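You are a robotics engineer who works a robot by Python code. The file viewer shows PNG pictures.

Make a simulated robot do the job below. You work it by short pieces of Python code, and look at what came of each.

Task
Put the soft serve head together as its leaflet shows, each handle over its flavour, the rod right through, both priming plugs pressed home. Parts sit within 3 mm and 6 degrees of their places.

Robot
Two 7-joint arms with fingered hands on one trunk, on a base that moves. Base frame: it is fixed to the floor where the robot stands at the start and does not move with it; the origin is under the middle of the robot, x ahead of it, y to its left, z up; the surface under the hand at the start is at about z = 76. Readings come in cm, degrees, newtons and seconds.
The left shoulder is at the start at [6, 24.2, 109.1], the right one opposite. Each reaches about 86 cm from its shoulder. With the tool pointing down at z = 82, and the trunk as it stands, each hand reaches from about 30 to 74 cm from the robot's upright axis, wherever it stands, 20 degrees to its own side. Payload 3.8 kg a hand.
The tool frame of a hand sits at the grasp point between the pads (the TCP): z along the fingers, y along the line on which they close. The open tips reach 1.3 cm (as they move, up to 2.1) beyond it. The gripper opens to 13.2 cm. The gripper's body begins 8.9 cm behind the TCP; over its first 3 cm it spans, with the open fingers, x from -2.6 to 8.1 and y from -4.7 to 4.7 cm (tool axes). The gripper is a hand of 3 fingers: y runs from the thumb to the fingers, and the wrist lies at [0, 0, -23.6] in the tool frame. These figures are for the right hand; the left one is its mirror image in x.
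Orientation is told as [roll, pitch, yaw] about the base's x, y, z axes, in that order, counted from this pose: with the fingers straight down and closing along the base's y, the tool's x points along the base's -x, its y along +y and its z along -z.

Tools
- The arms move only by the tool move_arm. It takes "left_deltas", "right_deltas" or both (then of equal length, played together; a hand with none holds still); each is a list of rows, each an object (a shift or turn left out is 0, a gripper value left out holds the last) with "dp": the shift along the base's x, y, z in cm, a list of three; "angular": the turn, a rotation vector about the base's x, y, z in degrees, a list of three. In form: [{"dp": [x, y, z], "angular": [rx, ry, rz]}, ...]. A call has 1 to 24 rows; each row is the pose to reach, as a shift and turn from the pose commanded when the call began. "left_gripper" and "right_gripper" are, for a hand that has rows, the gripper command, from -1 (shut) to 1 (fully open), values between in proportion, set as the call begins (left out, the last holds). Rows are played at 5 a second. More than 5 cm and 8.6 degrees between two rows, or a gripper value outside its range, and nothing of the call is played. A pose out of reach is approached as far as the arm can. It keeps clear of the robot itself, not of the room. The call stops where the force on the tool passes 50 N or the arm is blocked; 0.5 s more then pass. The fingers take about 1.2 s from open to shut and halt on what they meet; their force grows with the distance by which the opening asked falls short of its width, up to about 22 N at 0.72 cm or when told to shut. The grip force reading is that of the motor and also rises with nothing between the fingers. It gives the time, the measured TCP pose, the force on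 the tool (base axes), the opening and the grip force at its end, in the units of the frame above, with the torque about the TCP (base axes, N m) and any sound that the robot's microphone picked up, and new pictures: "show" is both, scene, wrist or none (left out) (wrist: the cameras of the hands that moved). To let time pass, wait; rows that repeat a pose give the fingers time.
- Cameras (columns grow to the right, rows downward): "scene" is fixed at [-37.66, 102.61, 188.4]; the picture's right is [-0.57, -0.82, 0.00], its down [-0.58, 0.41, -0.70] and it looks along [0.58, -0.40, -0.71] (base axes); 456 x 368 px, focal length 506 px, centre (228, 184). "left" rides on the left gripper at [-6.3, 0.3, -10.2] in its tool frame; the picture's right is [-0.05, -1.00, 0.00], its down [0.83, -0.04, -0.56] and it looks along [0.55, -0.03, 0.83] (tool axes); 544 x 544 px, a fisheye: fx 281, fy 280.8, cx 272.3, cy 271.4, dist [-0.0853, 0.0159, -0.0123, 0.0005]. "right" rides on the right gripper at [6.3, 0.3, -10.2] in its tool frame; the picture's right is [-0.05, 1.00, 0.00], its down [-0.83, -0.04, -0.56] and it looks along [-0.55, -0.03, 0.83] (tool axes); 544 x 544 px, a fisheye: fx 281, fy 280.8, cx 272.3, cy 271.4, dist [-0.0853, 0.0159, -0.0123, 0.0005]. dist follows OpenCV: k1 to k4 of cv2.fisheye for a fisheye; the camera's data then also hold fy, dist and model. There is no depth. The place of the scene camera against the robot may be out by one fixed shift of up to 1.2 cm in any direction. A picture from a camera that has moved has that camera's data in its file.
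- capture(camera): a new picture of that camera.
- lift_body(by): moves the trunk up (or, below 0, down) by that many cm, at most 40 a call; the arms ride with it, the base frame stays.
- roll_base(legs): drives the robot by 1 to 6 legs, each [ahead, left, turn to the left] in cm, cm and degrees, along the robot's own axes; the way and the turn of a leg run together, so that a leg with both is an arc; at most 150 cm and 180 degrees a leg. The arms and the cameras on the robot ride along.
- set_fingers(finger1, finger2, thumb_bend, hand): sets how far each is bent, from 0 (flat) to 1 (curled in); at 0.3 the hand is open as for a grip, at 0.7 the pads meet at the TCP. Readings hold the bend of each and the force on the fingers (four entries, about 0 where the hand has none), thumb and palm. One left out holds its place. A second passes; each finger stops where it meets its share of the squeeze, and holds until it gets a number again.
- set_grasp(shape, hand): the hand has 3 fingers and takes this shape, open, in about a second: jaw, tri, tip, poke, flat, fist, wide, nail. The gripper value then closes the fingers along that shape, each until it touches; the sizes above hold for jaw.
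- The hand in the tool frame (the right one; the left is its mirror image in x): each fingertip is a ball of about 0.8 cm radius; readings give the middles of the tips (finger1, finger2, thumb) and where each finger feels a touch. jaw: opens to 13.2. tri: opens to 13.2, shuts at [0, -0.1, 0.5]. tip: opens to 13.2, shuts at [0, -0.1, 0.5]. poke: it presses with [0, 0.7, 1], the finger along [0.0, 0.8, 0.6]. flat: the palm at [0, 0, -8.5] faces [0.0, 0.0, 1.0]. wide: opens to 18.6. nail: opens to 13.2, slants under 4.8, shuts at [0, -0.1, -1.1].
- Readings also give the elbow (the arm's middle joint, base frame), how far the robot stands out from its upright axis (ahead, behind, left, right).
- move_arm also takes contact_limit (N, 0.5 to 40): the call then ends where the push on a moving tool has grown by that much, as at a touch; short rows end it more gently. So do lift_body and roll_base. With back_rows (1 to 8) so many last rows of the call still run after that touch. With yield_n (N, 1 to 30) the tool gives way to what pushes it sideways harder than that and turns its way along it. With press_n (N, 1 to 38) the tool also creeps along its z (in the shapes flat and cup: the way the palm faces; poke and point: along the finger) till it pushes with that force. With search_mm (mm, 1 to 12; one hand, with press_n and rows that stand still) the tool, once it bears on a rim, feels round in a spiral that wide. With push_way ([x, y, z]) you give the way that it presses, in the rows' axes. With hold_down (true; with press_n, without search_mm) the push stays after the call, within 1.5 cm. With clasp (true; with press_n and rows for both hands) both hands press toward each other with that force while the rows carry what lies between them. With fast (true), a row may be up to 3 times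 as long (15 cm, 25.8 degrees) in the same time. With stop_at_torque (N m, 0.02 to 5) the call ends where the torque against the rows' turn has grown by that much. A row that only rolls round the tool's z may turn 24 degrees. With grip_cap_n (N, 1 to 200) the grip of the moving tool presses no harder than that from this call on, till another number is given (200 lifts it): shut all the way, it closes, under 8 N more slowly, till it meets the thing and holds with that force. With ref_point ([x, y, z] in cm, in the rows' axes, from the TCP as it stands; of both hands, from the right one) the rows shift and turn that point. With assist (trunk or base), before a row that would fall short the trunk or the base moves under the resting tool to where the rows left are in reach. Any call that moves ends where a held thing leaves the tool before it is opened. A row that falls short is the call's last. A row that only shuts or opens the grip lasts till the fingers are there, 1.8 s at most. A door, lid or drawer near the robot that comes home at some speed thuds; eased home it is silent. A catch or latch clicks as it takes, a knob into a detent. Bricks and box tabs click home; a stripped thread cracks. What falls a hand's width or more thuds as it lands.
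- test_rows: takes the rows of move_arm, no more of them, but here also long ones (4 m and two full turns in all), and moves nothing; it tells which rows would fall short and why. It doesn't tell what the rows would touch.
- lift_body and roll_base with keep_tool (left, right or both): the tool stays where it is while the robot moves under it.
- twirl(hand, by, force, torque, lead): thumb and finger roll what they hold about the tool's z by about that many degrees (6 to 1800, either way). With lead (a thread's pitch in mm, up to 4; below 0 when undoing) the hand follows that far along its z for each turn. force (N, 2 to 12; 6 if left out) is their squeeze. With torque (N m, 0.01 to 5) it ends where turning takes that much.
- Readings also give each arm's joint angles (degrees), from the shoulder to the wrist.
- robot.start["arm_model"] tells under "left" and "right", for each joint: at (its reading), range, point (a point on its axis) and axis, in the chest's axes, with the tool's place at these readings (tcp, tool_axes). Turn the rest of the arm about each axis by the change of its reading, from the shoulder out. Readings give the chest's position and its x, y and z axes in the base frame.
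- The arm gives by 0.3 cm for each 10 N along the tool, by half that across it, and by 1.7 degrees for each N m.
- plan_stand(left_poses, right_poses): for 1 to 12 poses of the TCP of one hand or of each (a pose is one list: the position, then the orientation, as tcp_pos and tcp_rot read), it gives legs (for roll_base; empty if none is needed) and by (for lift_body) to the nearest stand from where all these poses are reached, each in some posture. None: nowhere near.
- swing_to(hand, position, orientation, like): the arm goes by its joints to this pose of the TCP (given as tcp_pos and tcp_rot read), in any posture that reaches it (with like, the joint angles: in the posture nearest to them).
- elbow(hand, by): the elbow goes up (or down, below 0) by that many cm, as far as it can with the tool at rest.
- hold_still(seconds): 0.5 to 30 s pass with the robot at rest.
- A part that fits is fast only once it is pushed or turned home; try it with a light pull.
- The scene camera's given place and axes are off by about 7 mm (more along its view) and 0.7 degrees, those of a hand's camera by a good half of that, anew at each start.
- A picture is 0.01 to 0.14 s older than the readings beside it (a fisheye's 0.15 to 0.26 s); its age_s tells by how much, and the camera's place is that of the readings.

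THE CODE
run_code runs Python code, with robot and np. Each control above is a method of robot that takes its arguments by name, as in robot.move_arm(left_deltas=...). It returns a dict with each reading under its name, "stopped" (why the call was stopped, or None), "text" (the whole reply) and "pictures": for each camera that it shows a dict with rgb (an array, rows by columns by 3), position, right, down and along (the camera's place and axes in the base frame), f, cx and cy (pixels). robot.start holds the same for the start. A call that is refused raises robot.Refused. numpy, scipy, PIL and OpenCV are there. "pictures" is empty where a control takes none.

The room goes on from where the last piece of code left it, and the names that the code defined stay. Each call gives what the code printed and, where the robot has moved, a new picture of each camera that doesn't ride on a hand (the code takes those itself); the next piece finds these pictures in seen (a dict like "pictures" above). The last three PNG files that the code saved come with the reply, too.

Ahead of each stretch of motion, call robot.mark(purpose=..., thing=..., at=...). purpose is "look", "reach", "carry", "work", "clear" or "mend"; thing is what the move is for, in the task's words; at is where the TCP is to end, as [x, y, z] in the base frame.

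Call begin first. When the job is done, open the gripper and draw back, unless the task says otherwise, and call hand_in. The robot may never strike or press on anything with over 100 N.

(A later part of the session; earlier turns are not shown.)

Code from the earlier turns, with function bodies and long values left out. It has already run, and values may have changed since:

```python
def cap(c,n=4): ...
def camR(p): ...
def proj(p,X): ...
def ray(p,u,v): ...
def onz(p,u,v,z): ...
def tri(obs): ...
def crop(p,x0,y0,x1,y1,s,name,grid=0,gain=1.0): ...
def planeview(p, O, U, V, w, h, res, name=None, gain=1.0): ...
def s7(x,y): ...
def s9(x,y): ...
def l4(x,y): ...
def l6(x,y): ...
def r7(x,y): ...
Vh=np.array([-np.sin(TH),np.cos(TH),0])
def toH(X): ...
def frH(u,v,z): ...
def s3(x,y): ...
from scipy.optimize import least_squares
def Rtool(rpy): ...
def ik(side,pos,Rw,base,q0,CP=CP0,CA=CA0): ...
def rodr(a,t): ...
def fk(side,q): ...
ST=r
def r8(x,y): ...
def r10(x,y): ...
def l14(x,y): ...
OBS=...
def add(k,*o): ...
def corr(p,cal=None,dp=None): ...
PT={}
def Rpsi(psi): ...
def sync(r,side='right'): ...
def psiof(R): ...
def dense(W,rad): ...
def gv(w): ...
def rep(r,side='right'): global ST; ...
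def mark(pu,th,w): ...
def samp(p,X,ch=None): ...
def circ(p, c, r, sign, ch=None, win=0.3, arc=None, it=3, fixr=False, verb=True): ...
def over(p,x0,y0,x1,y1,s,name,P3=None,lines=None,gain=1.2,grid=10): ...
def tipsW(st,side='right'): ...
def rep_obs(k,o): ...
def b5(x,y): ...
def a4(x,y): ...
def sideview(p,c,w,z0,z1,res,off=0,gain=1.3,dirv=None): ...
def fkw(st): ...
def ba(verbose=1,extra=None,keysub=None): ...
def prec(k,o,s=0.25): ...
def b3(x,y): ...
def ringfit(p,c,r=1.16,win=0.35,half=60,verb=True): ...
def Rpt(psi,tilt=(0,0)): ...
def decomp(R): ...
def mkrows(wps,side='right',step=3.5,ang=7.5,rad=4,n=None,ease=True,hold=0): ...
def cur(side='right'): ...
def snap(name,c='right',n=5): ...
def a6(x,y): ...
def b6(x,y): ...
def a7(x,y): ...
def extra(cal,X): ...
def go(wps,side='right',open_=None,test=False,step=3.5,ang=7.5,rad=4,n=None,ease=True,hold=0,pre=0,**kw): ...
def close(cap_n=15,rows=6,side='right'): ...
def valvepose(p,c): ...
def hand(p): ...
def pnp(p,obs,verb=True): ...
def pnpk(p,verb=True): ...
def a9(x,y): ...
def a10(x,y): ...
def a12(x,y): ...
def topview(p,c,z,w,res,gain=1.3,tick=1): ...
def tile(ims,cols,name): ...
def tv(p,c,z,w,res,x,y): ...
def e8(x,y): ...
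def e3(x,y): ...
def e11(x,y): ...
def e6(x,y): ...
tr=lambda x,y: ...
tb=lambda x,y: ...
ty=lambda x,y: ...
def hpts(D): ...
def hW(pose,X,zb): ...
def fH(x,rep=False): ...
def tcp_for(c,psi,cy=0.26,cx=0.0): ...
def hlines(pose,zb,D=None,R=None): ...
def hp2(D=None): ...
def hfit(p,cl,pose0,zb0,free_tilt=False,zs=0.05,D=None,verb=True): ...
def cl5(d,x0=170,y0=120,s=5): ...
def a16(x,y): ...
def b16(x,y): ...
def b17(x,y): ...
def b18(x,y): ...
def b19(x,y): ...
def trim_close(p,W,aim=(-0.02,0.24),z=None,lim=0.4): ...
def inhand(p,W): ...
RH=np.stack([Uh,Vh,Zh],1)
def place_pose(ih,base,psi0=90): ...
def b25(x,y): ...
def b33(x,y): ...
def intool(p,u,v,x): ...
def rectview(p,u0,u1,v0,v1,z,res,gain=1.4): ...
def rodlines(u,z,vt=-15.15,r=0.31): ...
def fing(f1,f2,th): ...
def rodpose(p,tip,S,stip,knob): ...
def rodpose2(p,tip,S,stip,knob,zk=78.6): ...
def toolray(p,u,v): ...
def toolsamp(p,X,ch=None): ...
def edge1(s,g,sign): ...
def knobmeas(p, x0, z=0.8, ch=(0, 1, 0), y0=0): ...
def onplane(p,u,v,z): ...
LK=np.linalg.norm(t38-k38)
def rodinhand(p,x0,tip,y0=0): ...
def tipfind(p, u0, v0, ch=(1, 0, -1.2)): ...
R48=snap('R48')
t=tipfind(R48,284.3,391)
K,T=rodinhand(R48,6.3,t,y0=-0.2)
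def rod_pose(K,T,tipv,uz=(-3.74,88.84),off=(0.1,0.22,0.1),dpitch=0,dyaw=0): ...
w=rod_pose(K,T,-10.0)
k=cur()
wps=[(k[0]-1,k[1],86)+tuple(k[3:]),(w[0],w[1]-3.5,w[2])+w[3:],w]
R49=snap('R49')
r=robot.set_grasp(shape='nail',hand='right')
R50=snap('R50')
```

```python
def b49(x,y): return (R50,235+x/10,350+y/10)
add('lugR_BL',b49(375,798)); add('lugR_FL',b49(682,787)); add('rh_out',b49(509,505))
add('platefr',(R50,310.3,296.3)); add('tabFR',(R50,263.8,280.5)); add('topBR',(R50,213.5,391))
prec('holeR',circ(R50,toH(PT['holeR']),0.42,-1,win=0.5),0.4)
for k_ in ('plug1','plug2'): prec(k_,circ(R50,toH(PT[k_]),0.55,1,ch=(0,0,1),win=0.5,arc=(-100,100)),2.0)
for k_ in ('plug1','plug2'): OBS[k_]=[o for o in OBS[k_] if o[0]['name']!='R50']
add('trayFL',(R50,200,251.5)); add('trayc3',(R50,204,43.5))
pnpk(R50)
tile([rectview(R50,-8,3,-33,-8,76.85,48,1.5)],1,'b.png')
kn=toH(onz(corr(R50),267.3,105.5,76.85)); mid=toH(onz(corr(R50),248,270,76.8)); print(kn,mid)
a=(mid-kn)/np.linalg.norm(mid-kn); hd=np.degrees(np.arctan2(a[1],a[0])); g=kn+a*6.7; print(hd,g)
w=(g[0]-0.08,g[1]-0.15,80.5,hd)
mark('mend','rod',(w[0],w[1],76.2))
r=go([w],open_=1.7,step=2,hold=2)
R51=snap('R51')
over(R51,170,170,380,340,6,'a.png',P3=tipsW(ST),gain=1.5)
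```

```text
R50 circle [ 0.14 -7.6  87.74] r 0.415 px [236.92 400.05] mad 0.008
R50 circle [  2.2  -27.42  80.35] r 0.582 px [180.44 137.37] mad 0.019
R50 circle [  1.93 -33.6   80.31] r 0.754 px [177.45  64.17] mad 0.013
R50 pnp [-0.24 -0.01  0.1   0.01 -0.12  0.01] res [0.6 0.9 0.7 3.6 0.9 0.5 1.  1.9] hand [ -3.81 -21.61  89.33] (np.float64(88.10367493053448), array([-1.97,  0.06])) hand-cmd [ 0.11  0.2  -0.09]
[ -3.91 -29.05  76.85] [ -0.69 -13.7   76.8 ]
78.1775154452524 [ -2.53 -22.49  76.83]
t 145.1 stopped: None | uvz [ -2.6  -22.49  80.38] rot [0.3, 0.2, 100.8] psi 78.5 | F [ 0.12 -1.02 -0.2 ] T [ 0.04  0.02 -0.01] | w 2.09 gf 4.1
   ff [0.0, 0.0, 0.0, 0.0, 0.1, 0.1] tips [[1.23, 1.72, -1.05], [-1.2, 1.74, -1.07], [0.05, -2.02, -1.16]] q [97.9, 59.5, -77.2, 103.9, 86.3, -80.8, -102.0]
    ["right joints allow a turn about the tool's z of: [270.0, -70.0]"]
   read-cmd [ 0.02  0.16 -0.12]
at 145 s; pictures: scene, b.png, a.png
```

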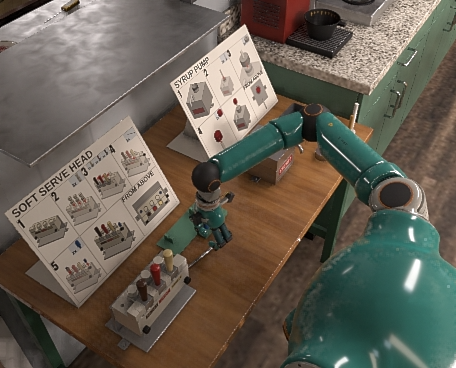

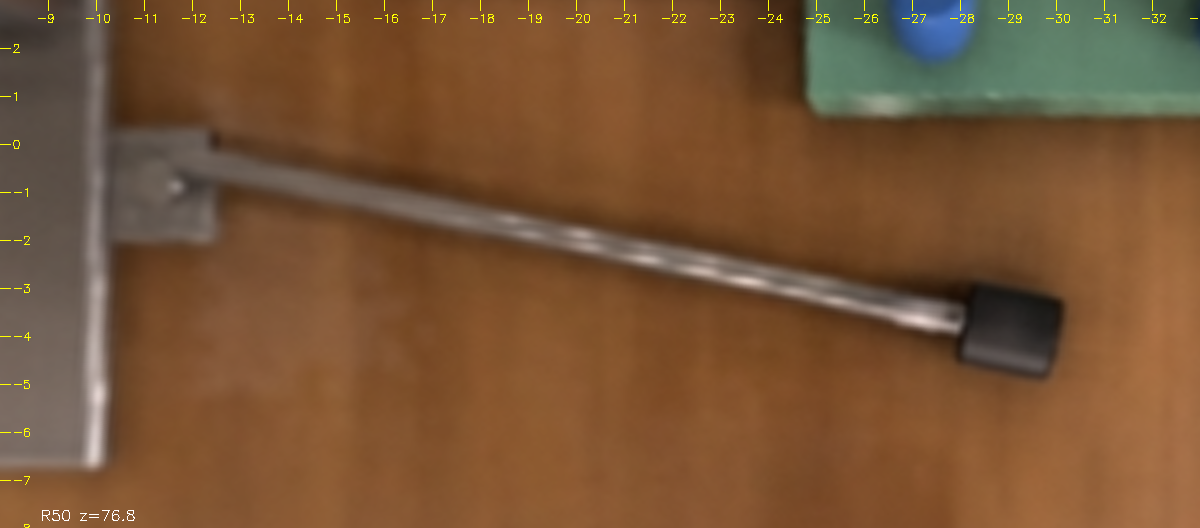

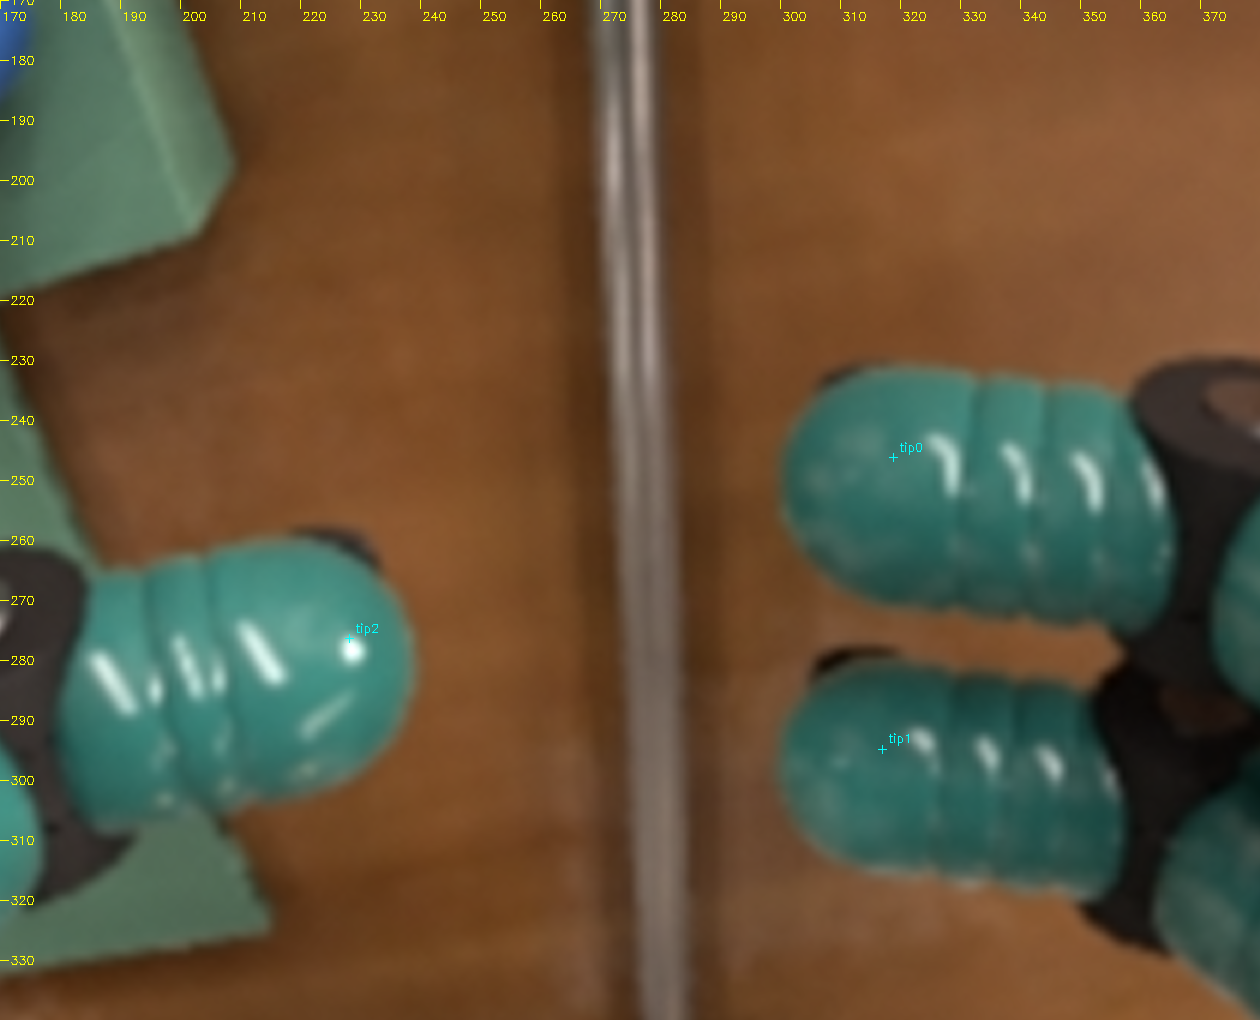

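```python
def knob3(p,x0,y0=0,z=0.8,ch=(1,0,0)):
    o,_=toolray(p,272,272); out=[]
    for x in x0+np.linspace(-0.5,0.5,7):
        ys=y0+np.linspace(-1.4,-0.4,101); l=edge1(ys,toolsamp(p,np.c_[np.full(101,x),ys,np.full(101,z)],ch),-1)
        ys=y0+np.linspace(0.4,1.4,101); r_=edge1(ys,toolsamp(p,np.c_[np.full(101,x),ys,np.full(101,z)],ch),1); out.append((l,r_))
    out=np.array(out); w=np.median(out[:,1]-out[:,0]); yc=out.mean()
    xs=x0+np.linspace(0.5,1.6,111); e1=edge1(xs,toolsamp(p,np.c_[xs,np.full(111,yc),np.full(111,z)],ch),1)
    xs=x0+np.linspace(-1.6,-0.5,111); e0=edge1(xs,toolsamp(p,np.c_[xs,np.full(111,yc+0.55),np.full(111,z)],ch),-1)
    # true diameter 1.745 (silhouette of a cylinder: allow for the tangent rays)
    D=z-o[2]; dep=KD/2/np.sin(np.arctan(w/2/D)); K=o+(np.array([(e0+e1)/2,yc,z])-o)*dep/D
    print(p['name'],'w %.3f len %.3f'%(w,e1-e0),'knob',K); return K
KD=2*11.35*np.sin(np.arctan(1.751/2/11.35))
def shaft_y(p,xs,z,y0=0,ch=(-0.55,0,1)):
    out=[]
    for x in xs:
        ys=y0+np.linspace(-0.9,0.9,91); g=toolsamp(p,np.c_[np.full(91,x),ys,np.full(91,z)],ch); g=g-np.median(np.r_[g[:12],g[-12:]]); g=np.clip(g,0,0.5*g.max())
        out.append((ys*g).sum()/g.sum())
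    return np.array(out)
K=knob3(R51,6.6,0,3.6)
print(shaft_y(R51,[4,2,0,-3,-6,-9],3.65), toH(hand(R51)[0]))
over(R51,170,60,380,420,3,'a.png',P3={},gain=1.5);
```

```text
R51 w 1.789 len 2.119 knob [6.71 0.15 3.29]
[0.13 0.13 0.13 0.16 0.15 0.08] [ -2.54 -22.52  80.51]
at 145 s; pictures: a.png
```

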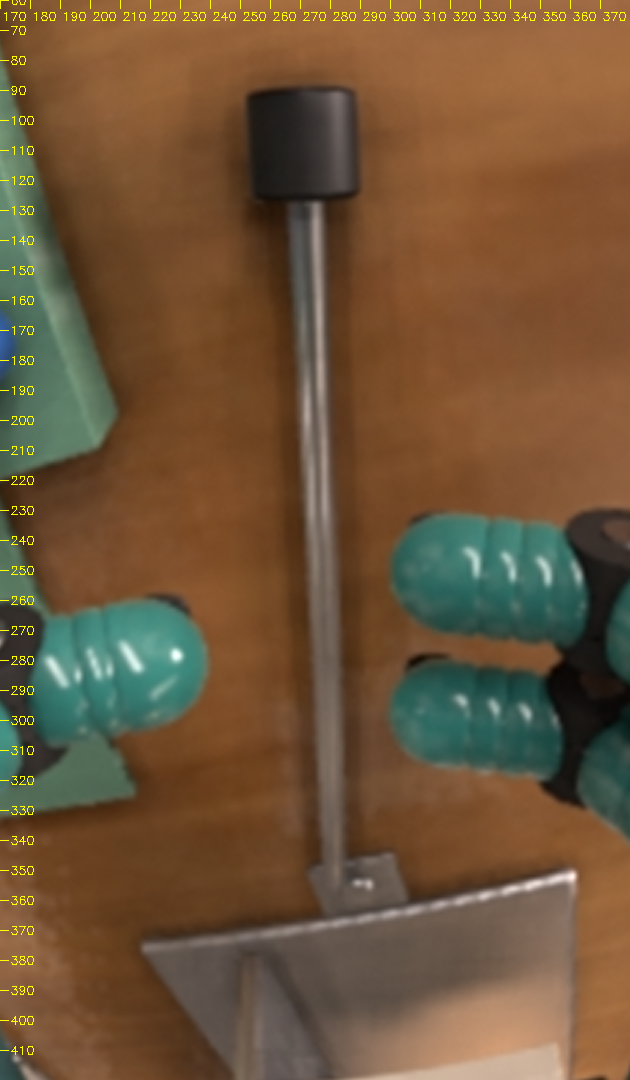

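```python
k=cur(); ps=k[3]
ey=np.array([np.cos(np.radians(ps+90)),np.sin(np.radians(ps+90))]); ef=np.array([np.cos(np.radians(ps)),np.sin(np.radians(ps))])
c=k[:2]+0.22*ey+0.2*ef
r=go([(c[0],c[1],77.2,ps,-0.8,0)],step=1.2,ease=False)
r=go([(c[0],c[1],75.3,ps,-0.8,0)],step=0.2,ease=False,contact_limit=3)
R52=snap('R52')
K=knob3(R52,6.9,-0.1,-0.9); print(shaft_y(R52,[4,3,-4,-6,-9],-0.9,-0.1), toH(hand(R52)[0]))
over(R52,140,40,400,440,3,'a.png',P3={},gain=1.5);
```

```text
t 146.2 stopped: None | uvz [ -2.82 -22.26  77.09] rot [0.4, 1.0, 100.7] psi 78.4 | F [0.68 1.13 0.1 ] T [-0.03 -0.01 -0.01] | w 1.65 gf 0.1
   ff [0.0, 0.1, 0.0, 0.0, 0.1, 0.0] tips [[1.26, 1.56, -1.05], [-1.12, 1.6, -1.13], [0.03, -1.76, -1.17]] q [95.1, 57.3, -78.8, 102.6, 82.9, -78.9, -101.3]
    ["right joints allow a turn about the tool's z of: [270.0, -70.0]"]
   read-cmd [-0.03  0.14 -0.11]
t 148.7 stopped: stopped in row 10 (right hand): the force on the tool changed by as much as was asked; the commanded pose now lies on the row's line, as far along as the tool got | uvz [ -2.73 -22.24  75.73] rot [0.3, 1.0, 100.7] psi 78.4 | F [0.32 0.52 1.5 ] T [ 0.   -0.02 -0.02] | w 1.67 gf 0.0
   ff [0.1, 0.0, 0.0, 0.1, 0.6, 0.1] tips [[1.26, 1.56, -1.05], [-1.12, 1.6, -1.13], [-0.02, -1.71, -1.15]] q [93.9, 56.5, -79.3, 101.8, 81.5, -77.8, -101.4]
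    ["right joints allow a turn about the tool's z of: [290.0, -70.0]", "stopped in row 10 (right hand): the force on the tool changed by as much as was asked; the commanded pose now lies on the row's line, as far along as the tool got"]
   cmd now [ -2.79 -22.4   75.73  78.18  -0.8    0.  ]
   touch [None, None, [0.03, -1.73, -0.29]]
R52 w 1.799 len 2.232 knob [ 6.94 -0.19 -1.14]
[-0.2  -0.21 -0.18 -0.25 -0.16] [ -2.83 -22.21  75.77]
at 149 s; pictures: scene, a.png
```

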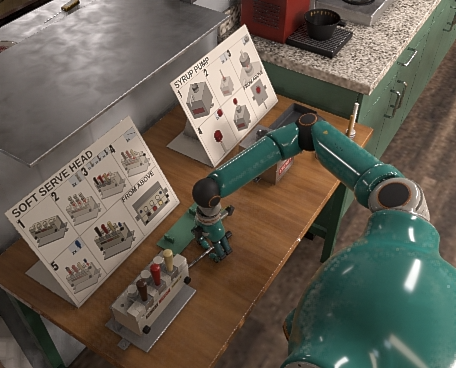

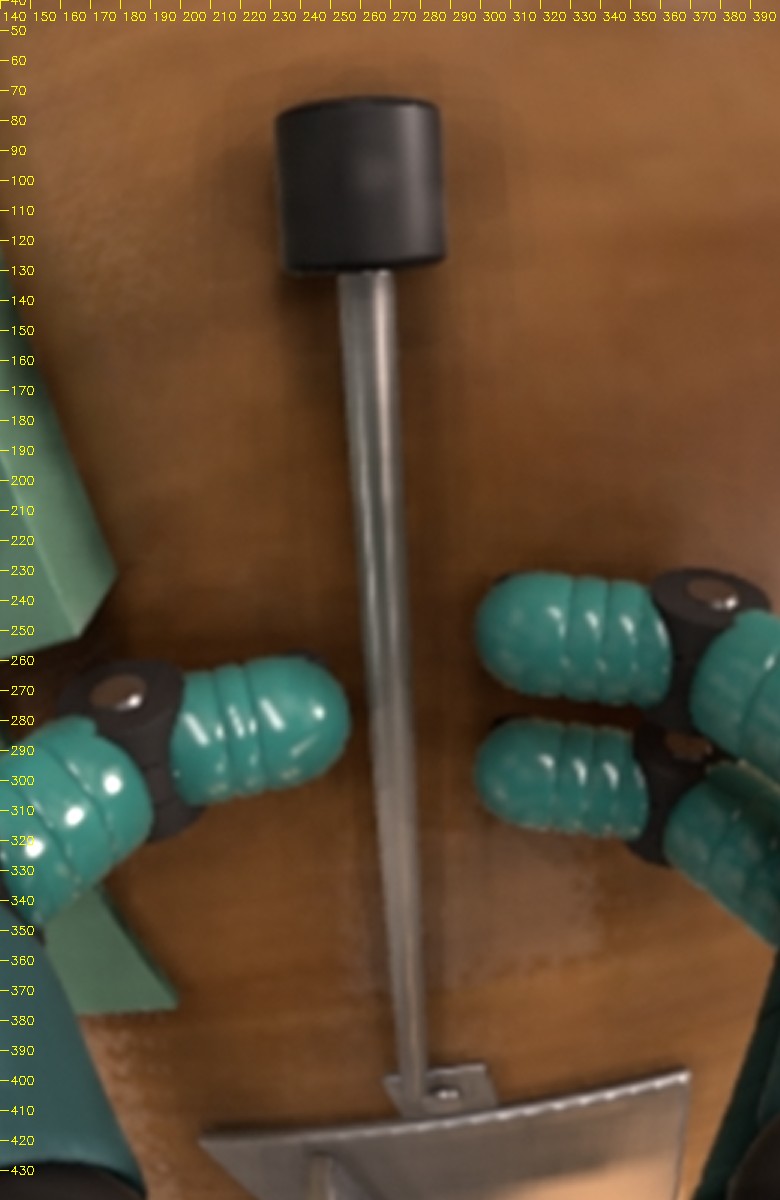

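```python
k=cur(); c=k[:2]-0.08*ey
r=go([(c[0],c[1],k[2]+0.6)+tuple(k[3:])],n=2,ease=False,hold=2)
R53=snap('R53'); K=knob3(R53,6.9,-0.1,-0.5)
r=close(6,rows=7)
R54=snap('R54'); K=knob3(R54,6.9,-0.1,-0.5); print(shaft_y(R54,[4,3,-4,-6,-9],-0.5,-0.1), toH(hand(R54)[0]))
tile([over(R54,190,40,360,440,3,None,P3={},gain=1.5),over(R54,220,215,330,335,8,None,P3={},gain=1.7)],2,'a.png')
```

```text
t 149.5 stopped: None | uvz [ -2.77 -22.22  76.27] rot [0.4, 0.9, 100.7] psi 78.4 | F [-0.37  0.69 -0.2 ] T [-0.01 -0.01 -0.01] | w 1.69 gf 0.1
   ff [0.1, 0.0, 0.0, 0.0, 0.0, 0.0] tips [[1.26, 1.56, -1.05], [-1.12, 1.6, -1.13], [-0.02, -1.71, -1.15]] q [94.3, 56.7, -79.0, 101.9, 82.1, -78.3, -101.5]
    ["right joints allow a turn about the tool's z of: [290.0, -70.0]"]
   read-cmd [-0.06  0.2  -0.06]
R53 w 1.785 len 2.191 knob [ 6.98 -0.1  -0.68]
t 151.9 stopped: None | uvz [ -2.76 -22.22  76.3 ] rot [0.4, 1.0, 100.7] psi 78.4 | F [-0.04 -0.63  0.9 ] T [0.02 0.01 0.02] | w 0.03 gf 6.0
   ff [2.5, 2.5, 0.1, 0.1, 5.3, 0.0] tips [[1.18, 0.64, -1.08], [-1.2, 0.65, -1.04], [0.01, -1.07, -1.17]] q [94.3, 56.7, -79.0, 101.9, 82.1, -78.3, -101.5]
    ["right joints allow a turn about the tool's z of: [290.0, -70.0]"]
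   touch [[1.12, 0.1, -0.52], [-1.21, 0.07, -0.52], [0.06, -0.36, -0.49]]
R54 w 1.779 len 2.172 knob [ 6.97 -0.11 -0.65]
[-0.09 -0.1   0.03 -0.1  -0.05] [ -2.81 -22.21  76.49]
at 152 s; pictures: scene, a.png
```

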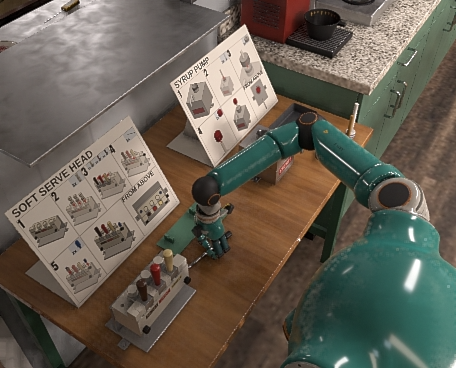

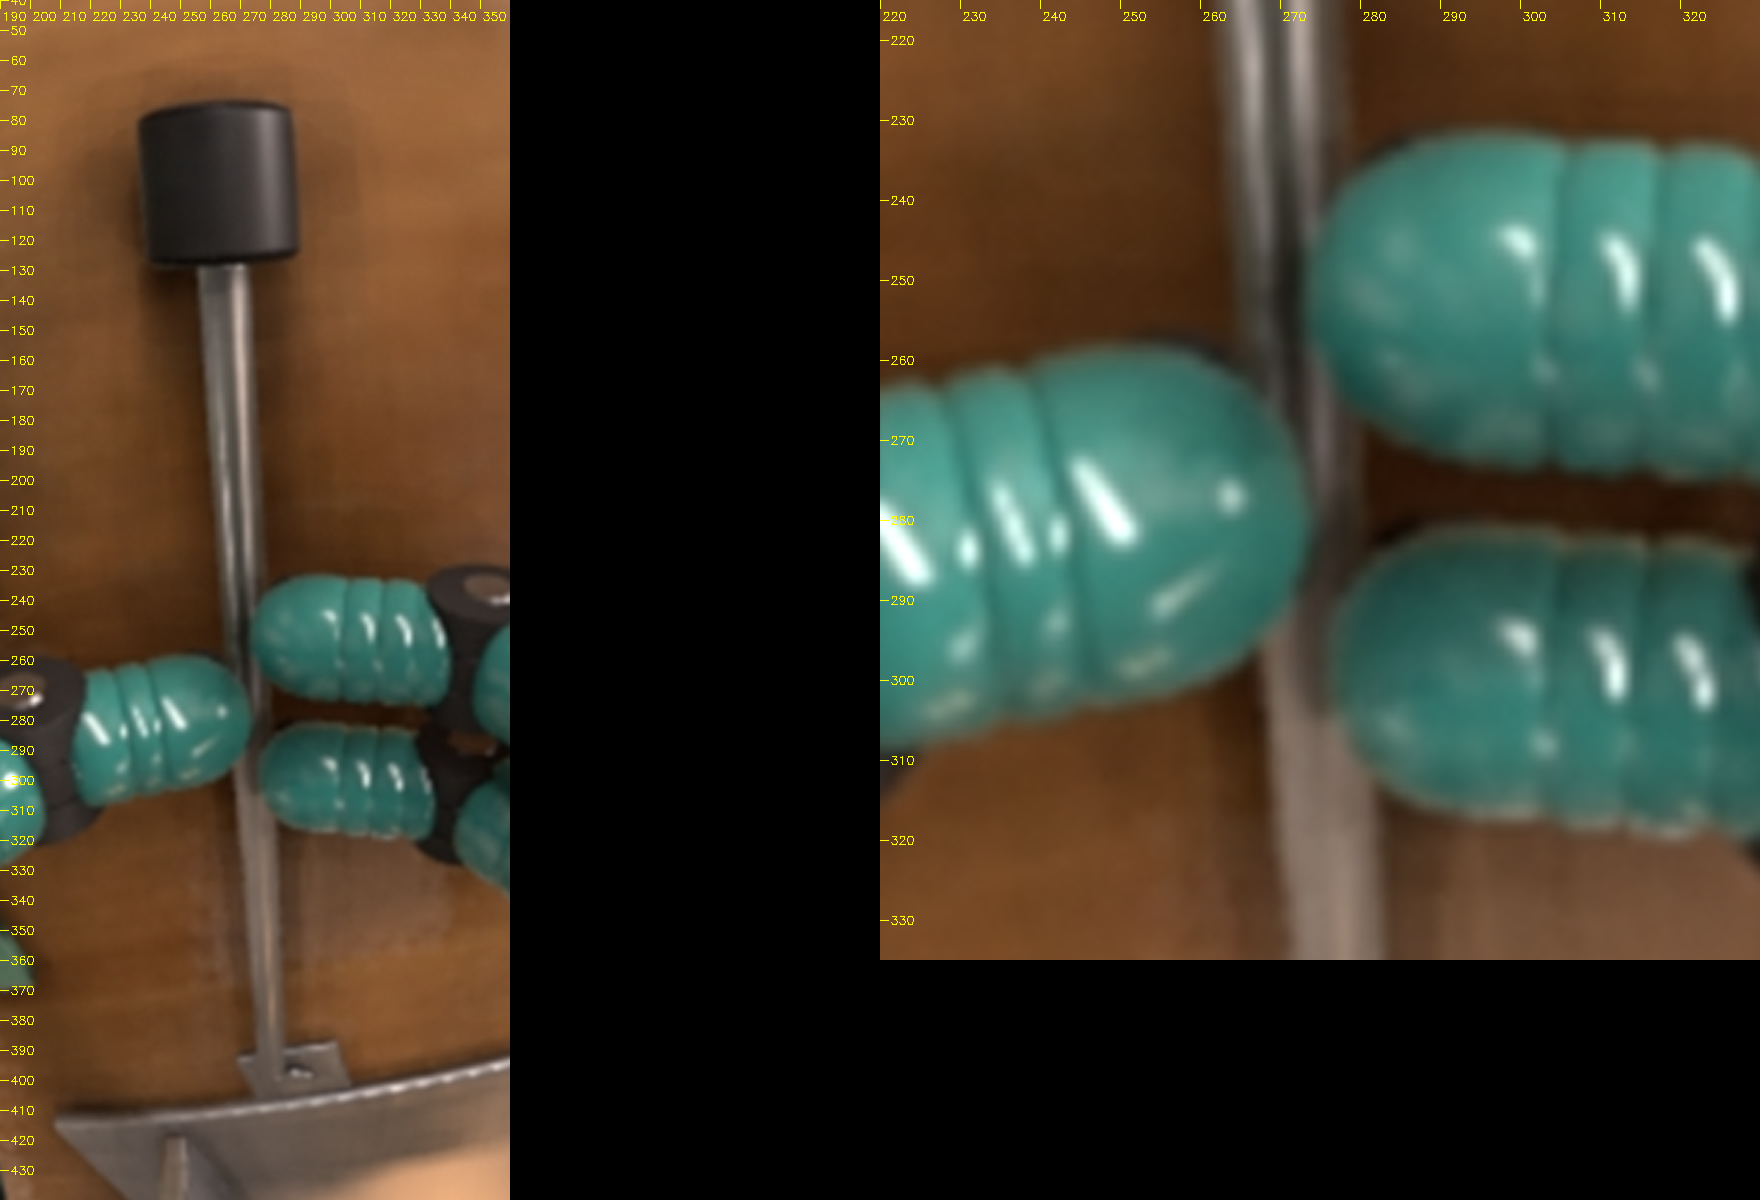

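```python
k=cur()
r=go([(k[0],k[1],k[2]+1.1)+tuple(k[3:])],n=3,ease=False,hold=2)
R55=snap('R55'); K=knob3(R55,6.9,-0.1,-0.5)
r=robot.hold_still(seconds=3.0); rep(r); print(r.get('right_touch'),r.get('right_mean force'))
R56=snap('R56'); K=knob3(R56,6.9,-0.1,-0.5)
tile([over(p,220,55,330,425,3,None,P3={},gain=1.5) for p in (R54,R55,R56)],3,'a.png')
tile([over(p,260,365,310,420,8,None,P3={},gain=1.7,grid=5) for p in (R54,R55,R56)],3,'b.png')
```

```text
t 153.3 stopped: None | uvz [ -2.72 -22.15  77.41] rot [0.3, 0.9, 100.7] psi 78.4 | F [ 0.31 -1.1  -0.3 ] T [ 0.03  0.04 -0.04] | w 0.03 gf 6.3
   ff [2.6, 2.5, 0.0, 0.0, 5.1, 0.0] tips [[1.18, 0.64, -1.08], [-1.2, 0.65, -1.04], [0.01, -1.07, -1.17]] q [95.1, 57.2, -78.3, 102.3, 83.0, -79.3, -101.5]
    ["right joints allow a turn about the tool's z of: [280.0, -70.0]"]
   read-cmd [-0.01  0.27 -0.02]
   touch [[1.2, 0.11, -0.46], [-1.07, 0.11, -0.47], [-0.02, -0.42, -0.52]]
R55 w 1.788 len 2.166 knob [ 6.96 -0.1  -0.7 ]
t 156.3 stopped: None | uvz [ -2.72 -22.15  77.38] rot [0.4, 0.9, 100.7] psi 78.4 | F [ 1.08  0.53 -0.4 ] T [ 0.04 -0.01 -0.02] | w 0.03 gf 6.6
   ff [2.6, 2.4, 0.0, 0.1, 5.1, 0.1] tips [[1.18, 0.64, -1.08], [-1.2, 0.65, -1.04], [0.01, -1.07, -1.17]] q [95.1, 57.2, -78.3, 102.3, 83.0, -79.3, -101.5]
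[[1.16, 0.05, -0.49], [-1.06, 0.13, -0.52], [-0.02, -0.42, -0.53]] [0.04, -0.08, -0.58]
R56 w 1.788 len 2.163 knob [ 6.96 -0.1  -0.7 ]
at 156 s; pictures: scene, a.png, b.png
```

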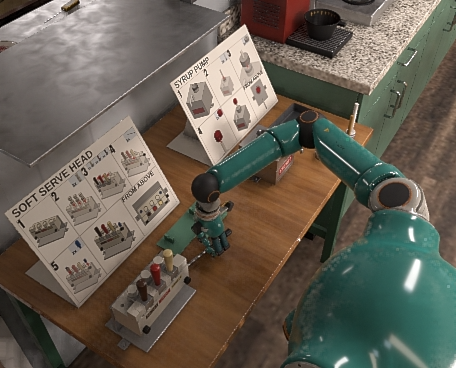

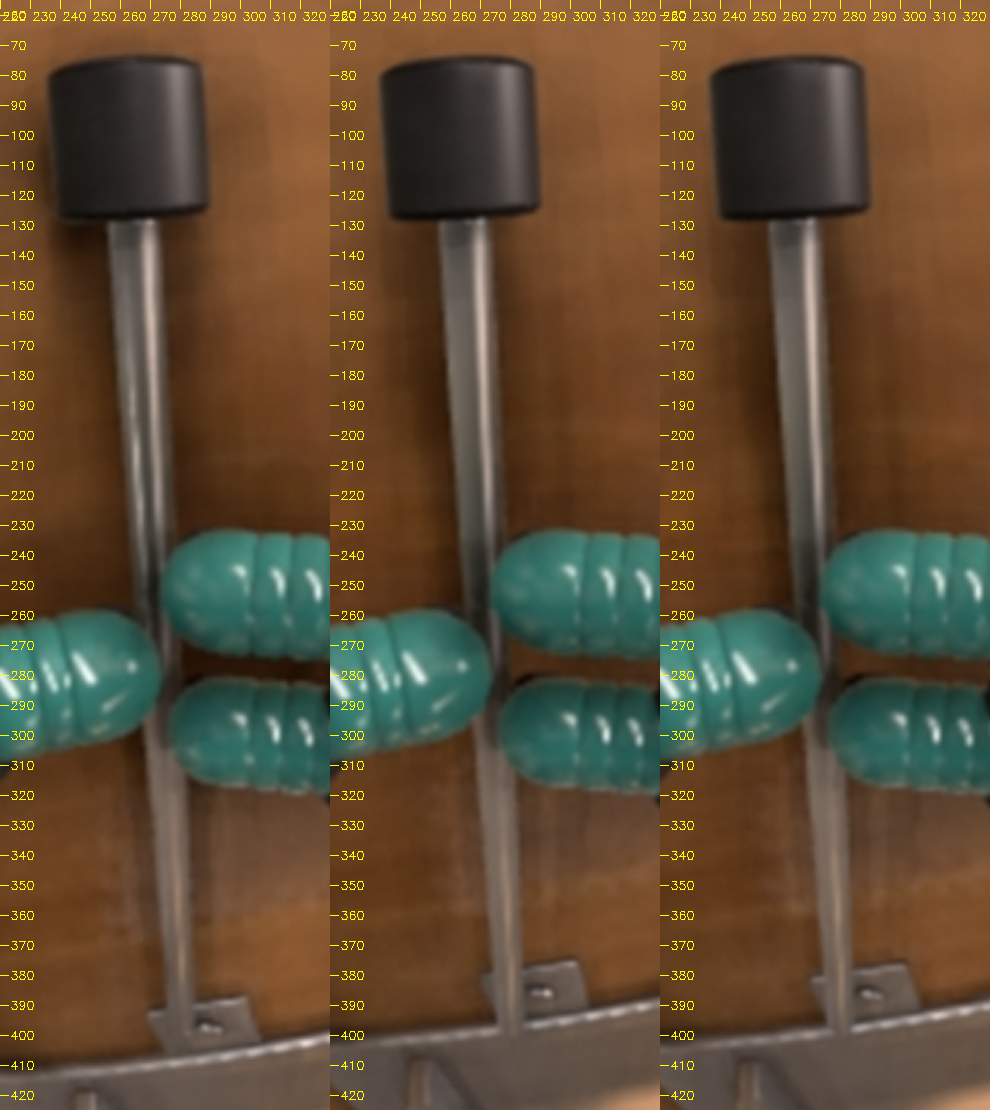

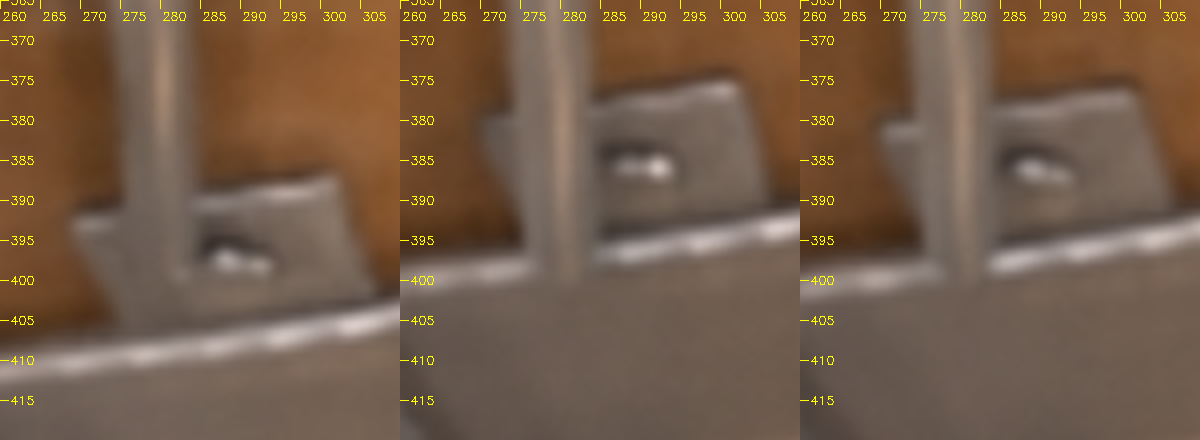

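```python
def tip3(p,K,tip):
    o,d=toolray(p,*tip); ts=np.linspace(15,28,2600); t=ts[np.abs(np.linalg.norm(o+ts[:,None]*d-K,axis=1)-LK).argmin()]; T=o+t*d
    print('tip',T,'at0',K+(T-K)*K[0]/(K[0]-T[0]),'pitch(down) %.2f yaw %.2f'%(np.degrees(np.arctan2(T[2]-K[2],K[0]-T[0])),np.degrees(np.arctan2(T[1]-K[1],K[0]-T[0])))); return T
K=np.array([6.96,-0.1,-0.6]); T=tip3(R56,K,(280,401.3))
w=rod_pose(K,T,-10.0,off=(0.1,0.2,-0.03)); print(np.array(w))
k=cur()
wps=[(k[0]-0.3,k[1]-0.3,82)+tuple(k[3:]),(w[0],w[1]-1.8,w[2])+w[3:],w]
mark('carry','rod',w)
r=go(wps,rad=[3,1.5],step=1.3,hold=3)
R57=snap('R57'); S9=snap('S9','scene',8)
over(R57,0,0,544,544,2,'a.png',P3={},grid=50,gain=1.4)
over(R57,235,360,335,460,10,'b.png',P3={},gain=1.4)
```

```text
tip [-11.4   -0.11  -0.53] at0 [ 0.   -0.1  -0.57] pitch(down) 0.21 yaw -0.02
[ -3.94 -21.2   88.3   90.02   0.21   0.  ]
t 159.5 stopped: None | uvz [ -3.97 -20.97  88.32] rot [0.0, 0.4, 112.1] psi 89.8 | F [-0.33  0.78  0.1 ] T [ 0.03 -0.01 -0.02] | w 0.02 gf 6.1
   ff [2.4, 2.3, 0.0, 0.1, 4.7, 0.0] tips [[1.18, 0.64, -1.08], [-1.2, 0.65, -1.04], [0.01, -1.07, -1.17]] q [104.1, 61.0, -71.9, 108.0, 93.1, -88.8, -109.5]
    ["right joints allow a turn about the tool's z of: [280.0, -60.0]"]
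   read-cmd [-0.03  0.23  0.02]
   touch [[1.2, 0.1, -0.55], [-1.14, 0.09, -0.44], [0.03, -0.39, -0.47]]
at 160 s; pictures: scene, a.png, b.png
```

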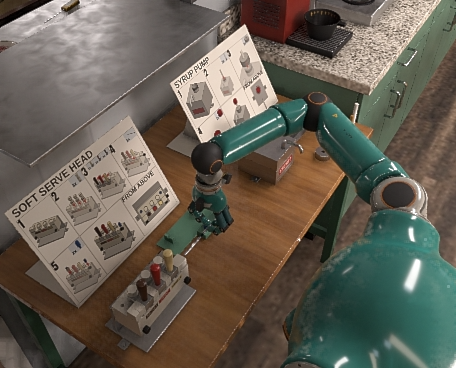

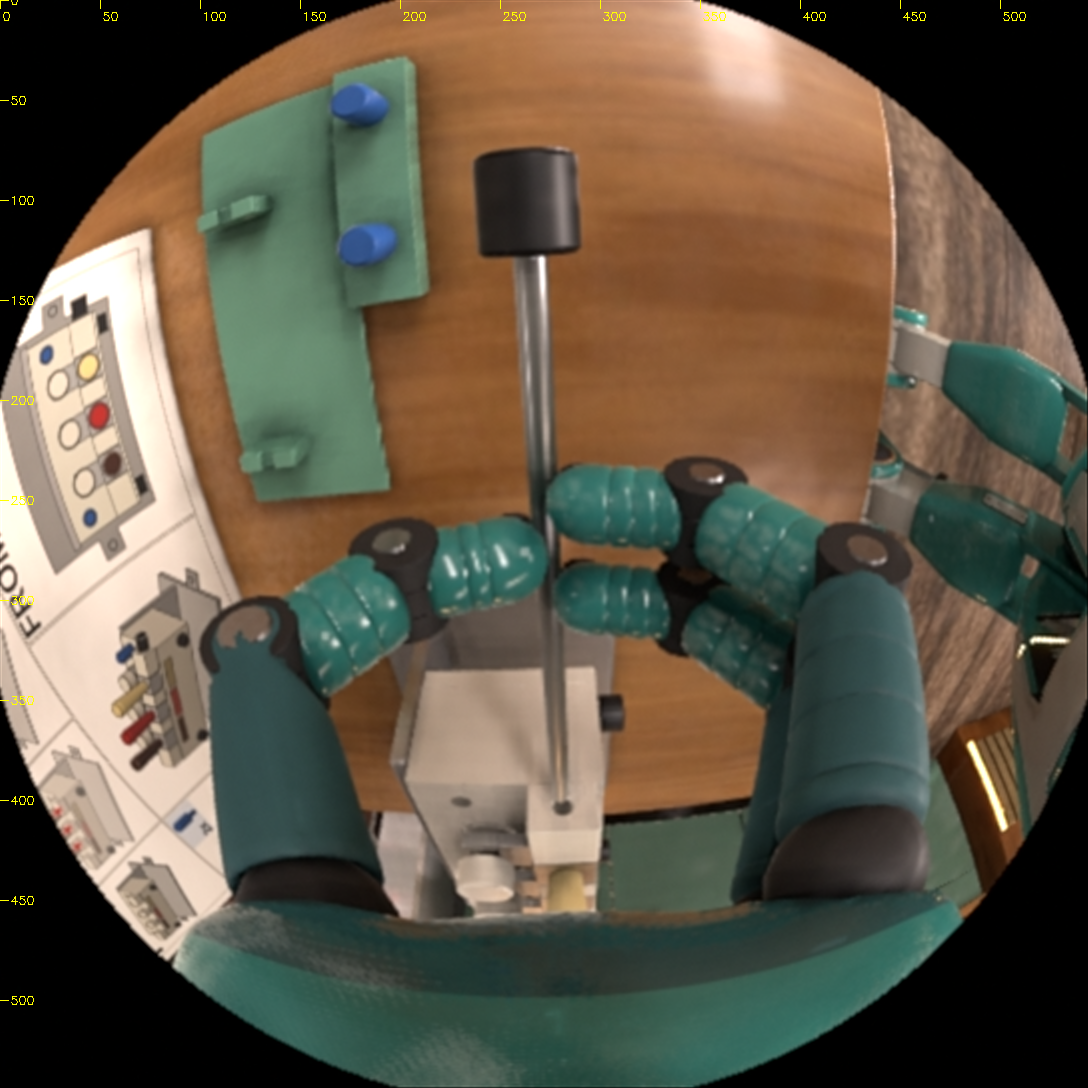

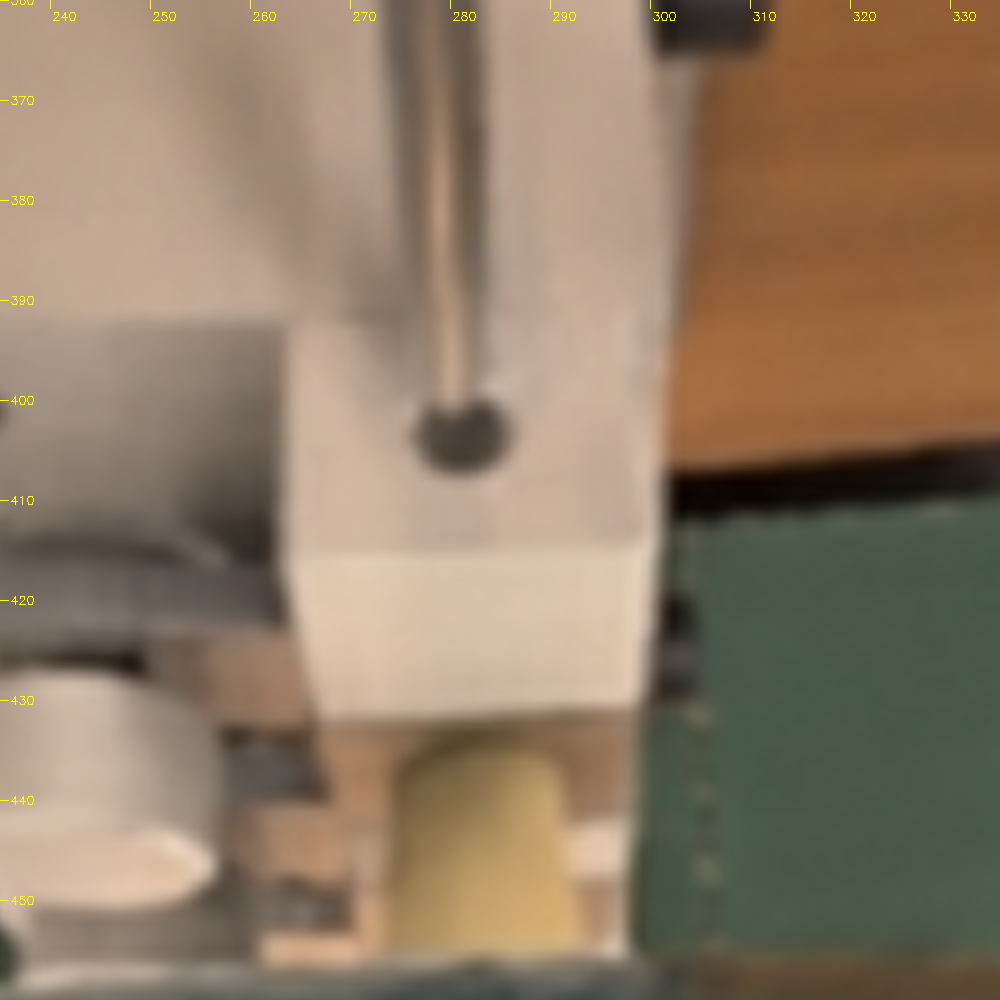

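```python
def b57(x,y): return (R57,235+x/10,360+y/10)
add('lugR_BL',b57(322,721)); add('lugR_FL',b57(643,703)); add('lugR_BR',b57(284,553)); add('lugR_FR',b57(655,543)); add('rh_out',b57(462,433))
prec('holeR',circ(R57,toH(PT['holeR']),0.42,-1,win=0.5),0.4)
add('trayFL',(R57,195,244.3)); add('trayc3',(R57,206,28.7)); add('topBR',(R57,204,393)); add('leafBR',(R57,75.5,114))
OBS['tabFR']=[o for o in OBS['tabFR'] if o[0]['name']!='R50']
pnpk(R57)
q=corr(R57); d=ray(q,281.2,403.3); Hh=toH(q['position']+d*(-9.1-toH(q['position'])[1])/(d@Vh)); print('hole',Hh)
K2=knob3(R57,6.9,-0.1,-0.5); 
h,R=hand(R57)
ys=shaft_y(R57,[-6,-7,-8,-9],-0.55,-0.1,ch=(-1,0,0)); print(ys)
T=tip3(R57,K,(280.3,401.6))
kw,tw_=toH(h+R@K),toH(h+R@T); print(kw,tw_,'axis at face',kw+(tw_-kw)*(-9.1-kw[1])/(tw_[1]-kw[1]))
o=over(S9,160,215,230,285,14,None,P3={},gain=1.2,grid=5)
o2=over(S9,160,215,230,285,14,None,P3={'hole':frH(*Hh)},lines=[np.array([h+R@K,h+R@T])],gain=1.2,grid=5)
tile([o,o2],2,'a.png')
```

```text
R57 circle [ 0.15 -7.6  87.74] r 0.418 px [230.43 400.8 ] mad 0.010
R57 pnp [-0.27  0.02  0.02  0.05 -0.03 -0.03] res [0.7 1.1 0.8 2.1 1.1 1.2 0.9 1.  1.3] hand [ -3.77 -20.91  88.42] (np.float64(89.7388688224125), array([-0.33,  0.19])) hand-cmd [0.18 0.29 0.12]
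hole [-3.68 -9.1  88.84]
R57 w 1.769 len 2.157 knob [ 6.97 -0.1  -0.59]
[-0.18 -0.16 -0.22 -0.31]
tip [-11.4   -0.09  -0.56] at0 [ 0.   -0.09 -0.58] pitch(down) 0.13 yaw 0.05
[ -3.7  -27.87  89.06] [-3.63 -9.51 88.91] axis at face [-3.63 -9.1  88.91]
at 160 s; pictures: a.png
```

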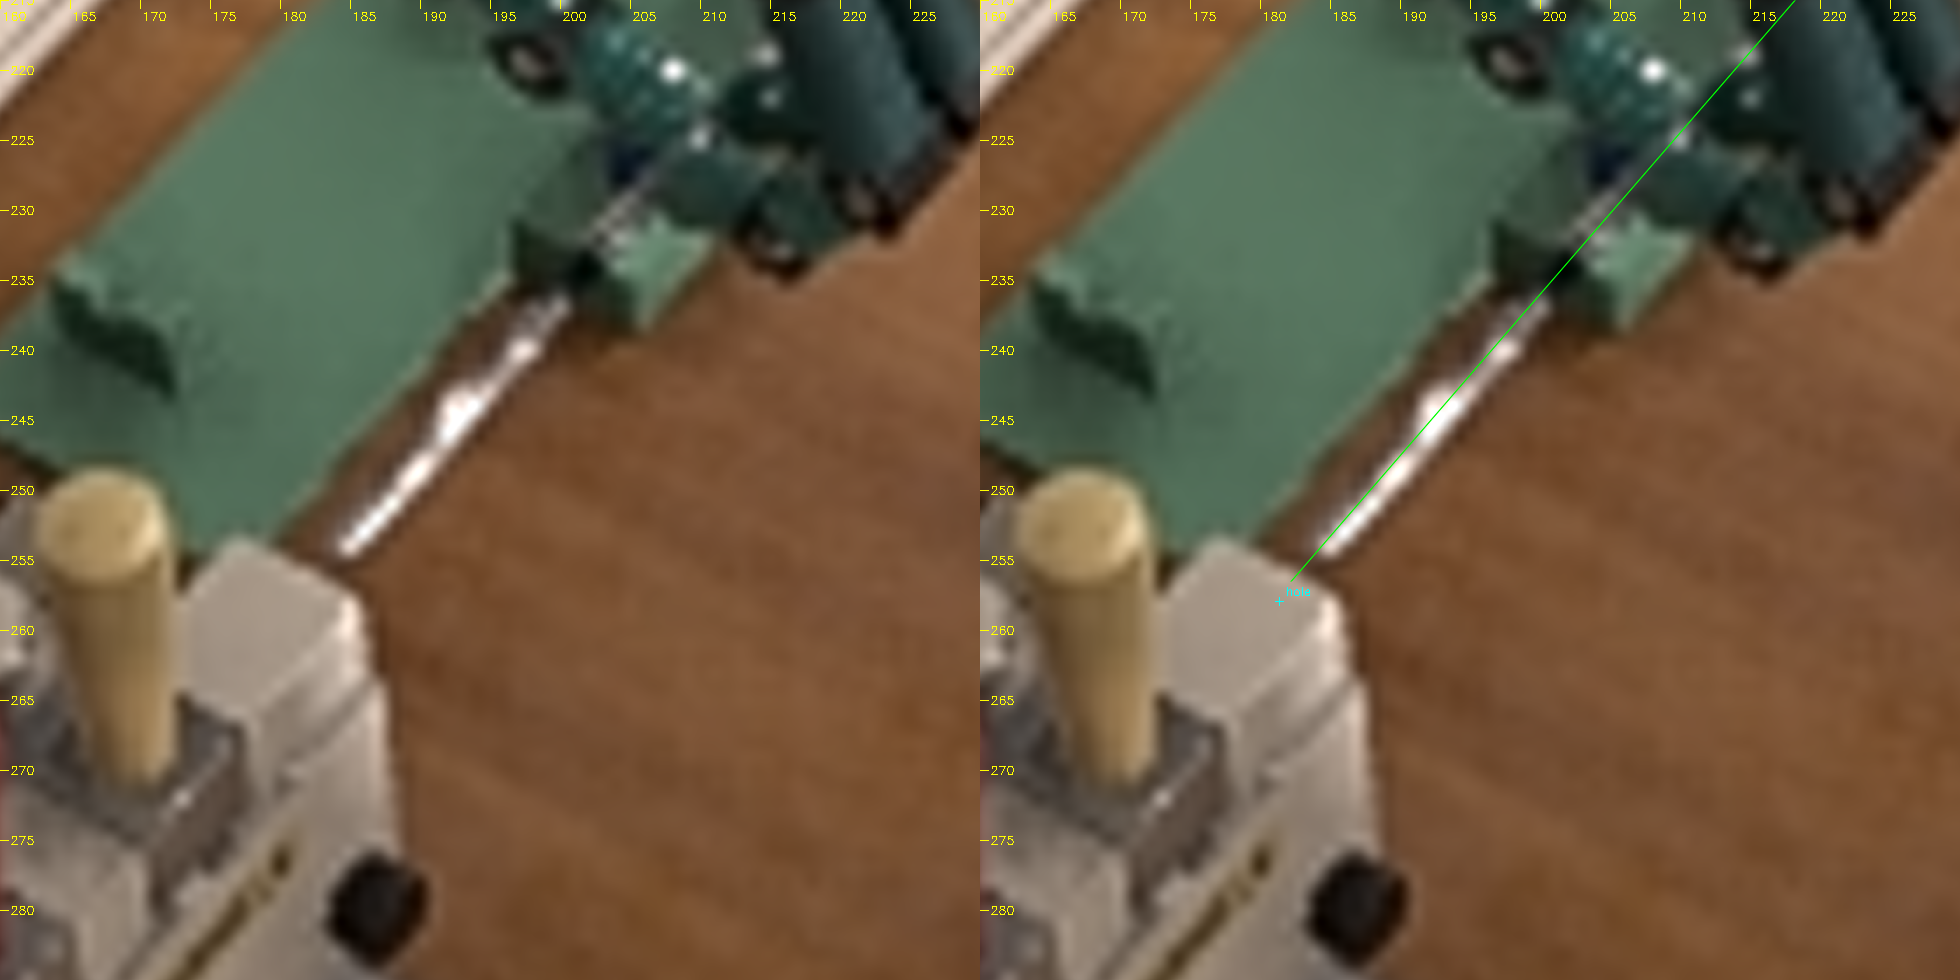

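```python
k=cur(); o=(k[3]+0.15,k[4]+0.4,k[5])
mark('work','rod',(k[0],-11.9,k[2]))
r=go([(k[0]-0.03,k[1]+0.15,k[2]-0.16)+o,(k[0]-0.03,k[1]+2.4,k[2]-0.16)+o],step=0.25,ang=0.3,rad=0.02,contact_limit=3,hold=1,ease=False)
R58=snap('R58')
over(R58,225,330,335,460,8,'b.png',P3={},gain=1.4); K2=knob3(R58,6.9,-0.1,-0.5)
```

```text
t 162.2 stopped: None | uvz [ -3.91 -18.75  88.13] rot [0.0, -0.5, 112.4] psi 90.1 | F [0.62 0.72 0.5 ] T [-0.01  0.01 -0.04] | w 0.0 gf 6.3
   ff [2.2, 2.1, 0.0, 0.1, 4.2, 0.0] tips [[1.18, 0.64, -1.08], [-1.2, 0.65, -1.04], [0.01, -1.07, -1.17]] q [104.5, 57.7, -71.8, 106.7, 92.5, -88.6, -107.9]
    ["right joints allow a turn about the tool's z of: [280.0, -60.0]"]
   read-cmd [ 0.07  0.05 -0.01]
   touch [[1.17, 0.06, -0.36], [-1.17, 0.14, -0.4], [0.02, -0.41, -0.55]]
R58 w 1.766 len 2.152 knob [ 6.97 -0.12 -0.57]
at 162 s; pictures: scene, b.png
```

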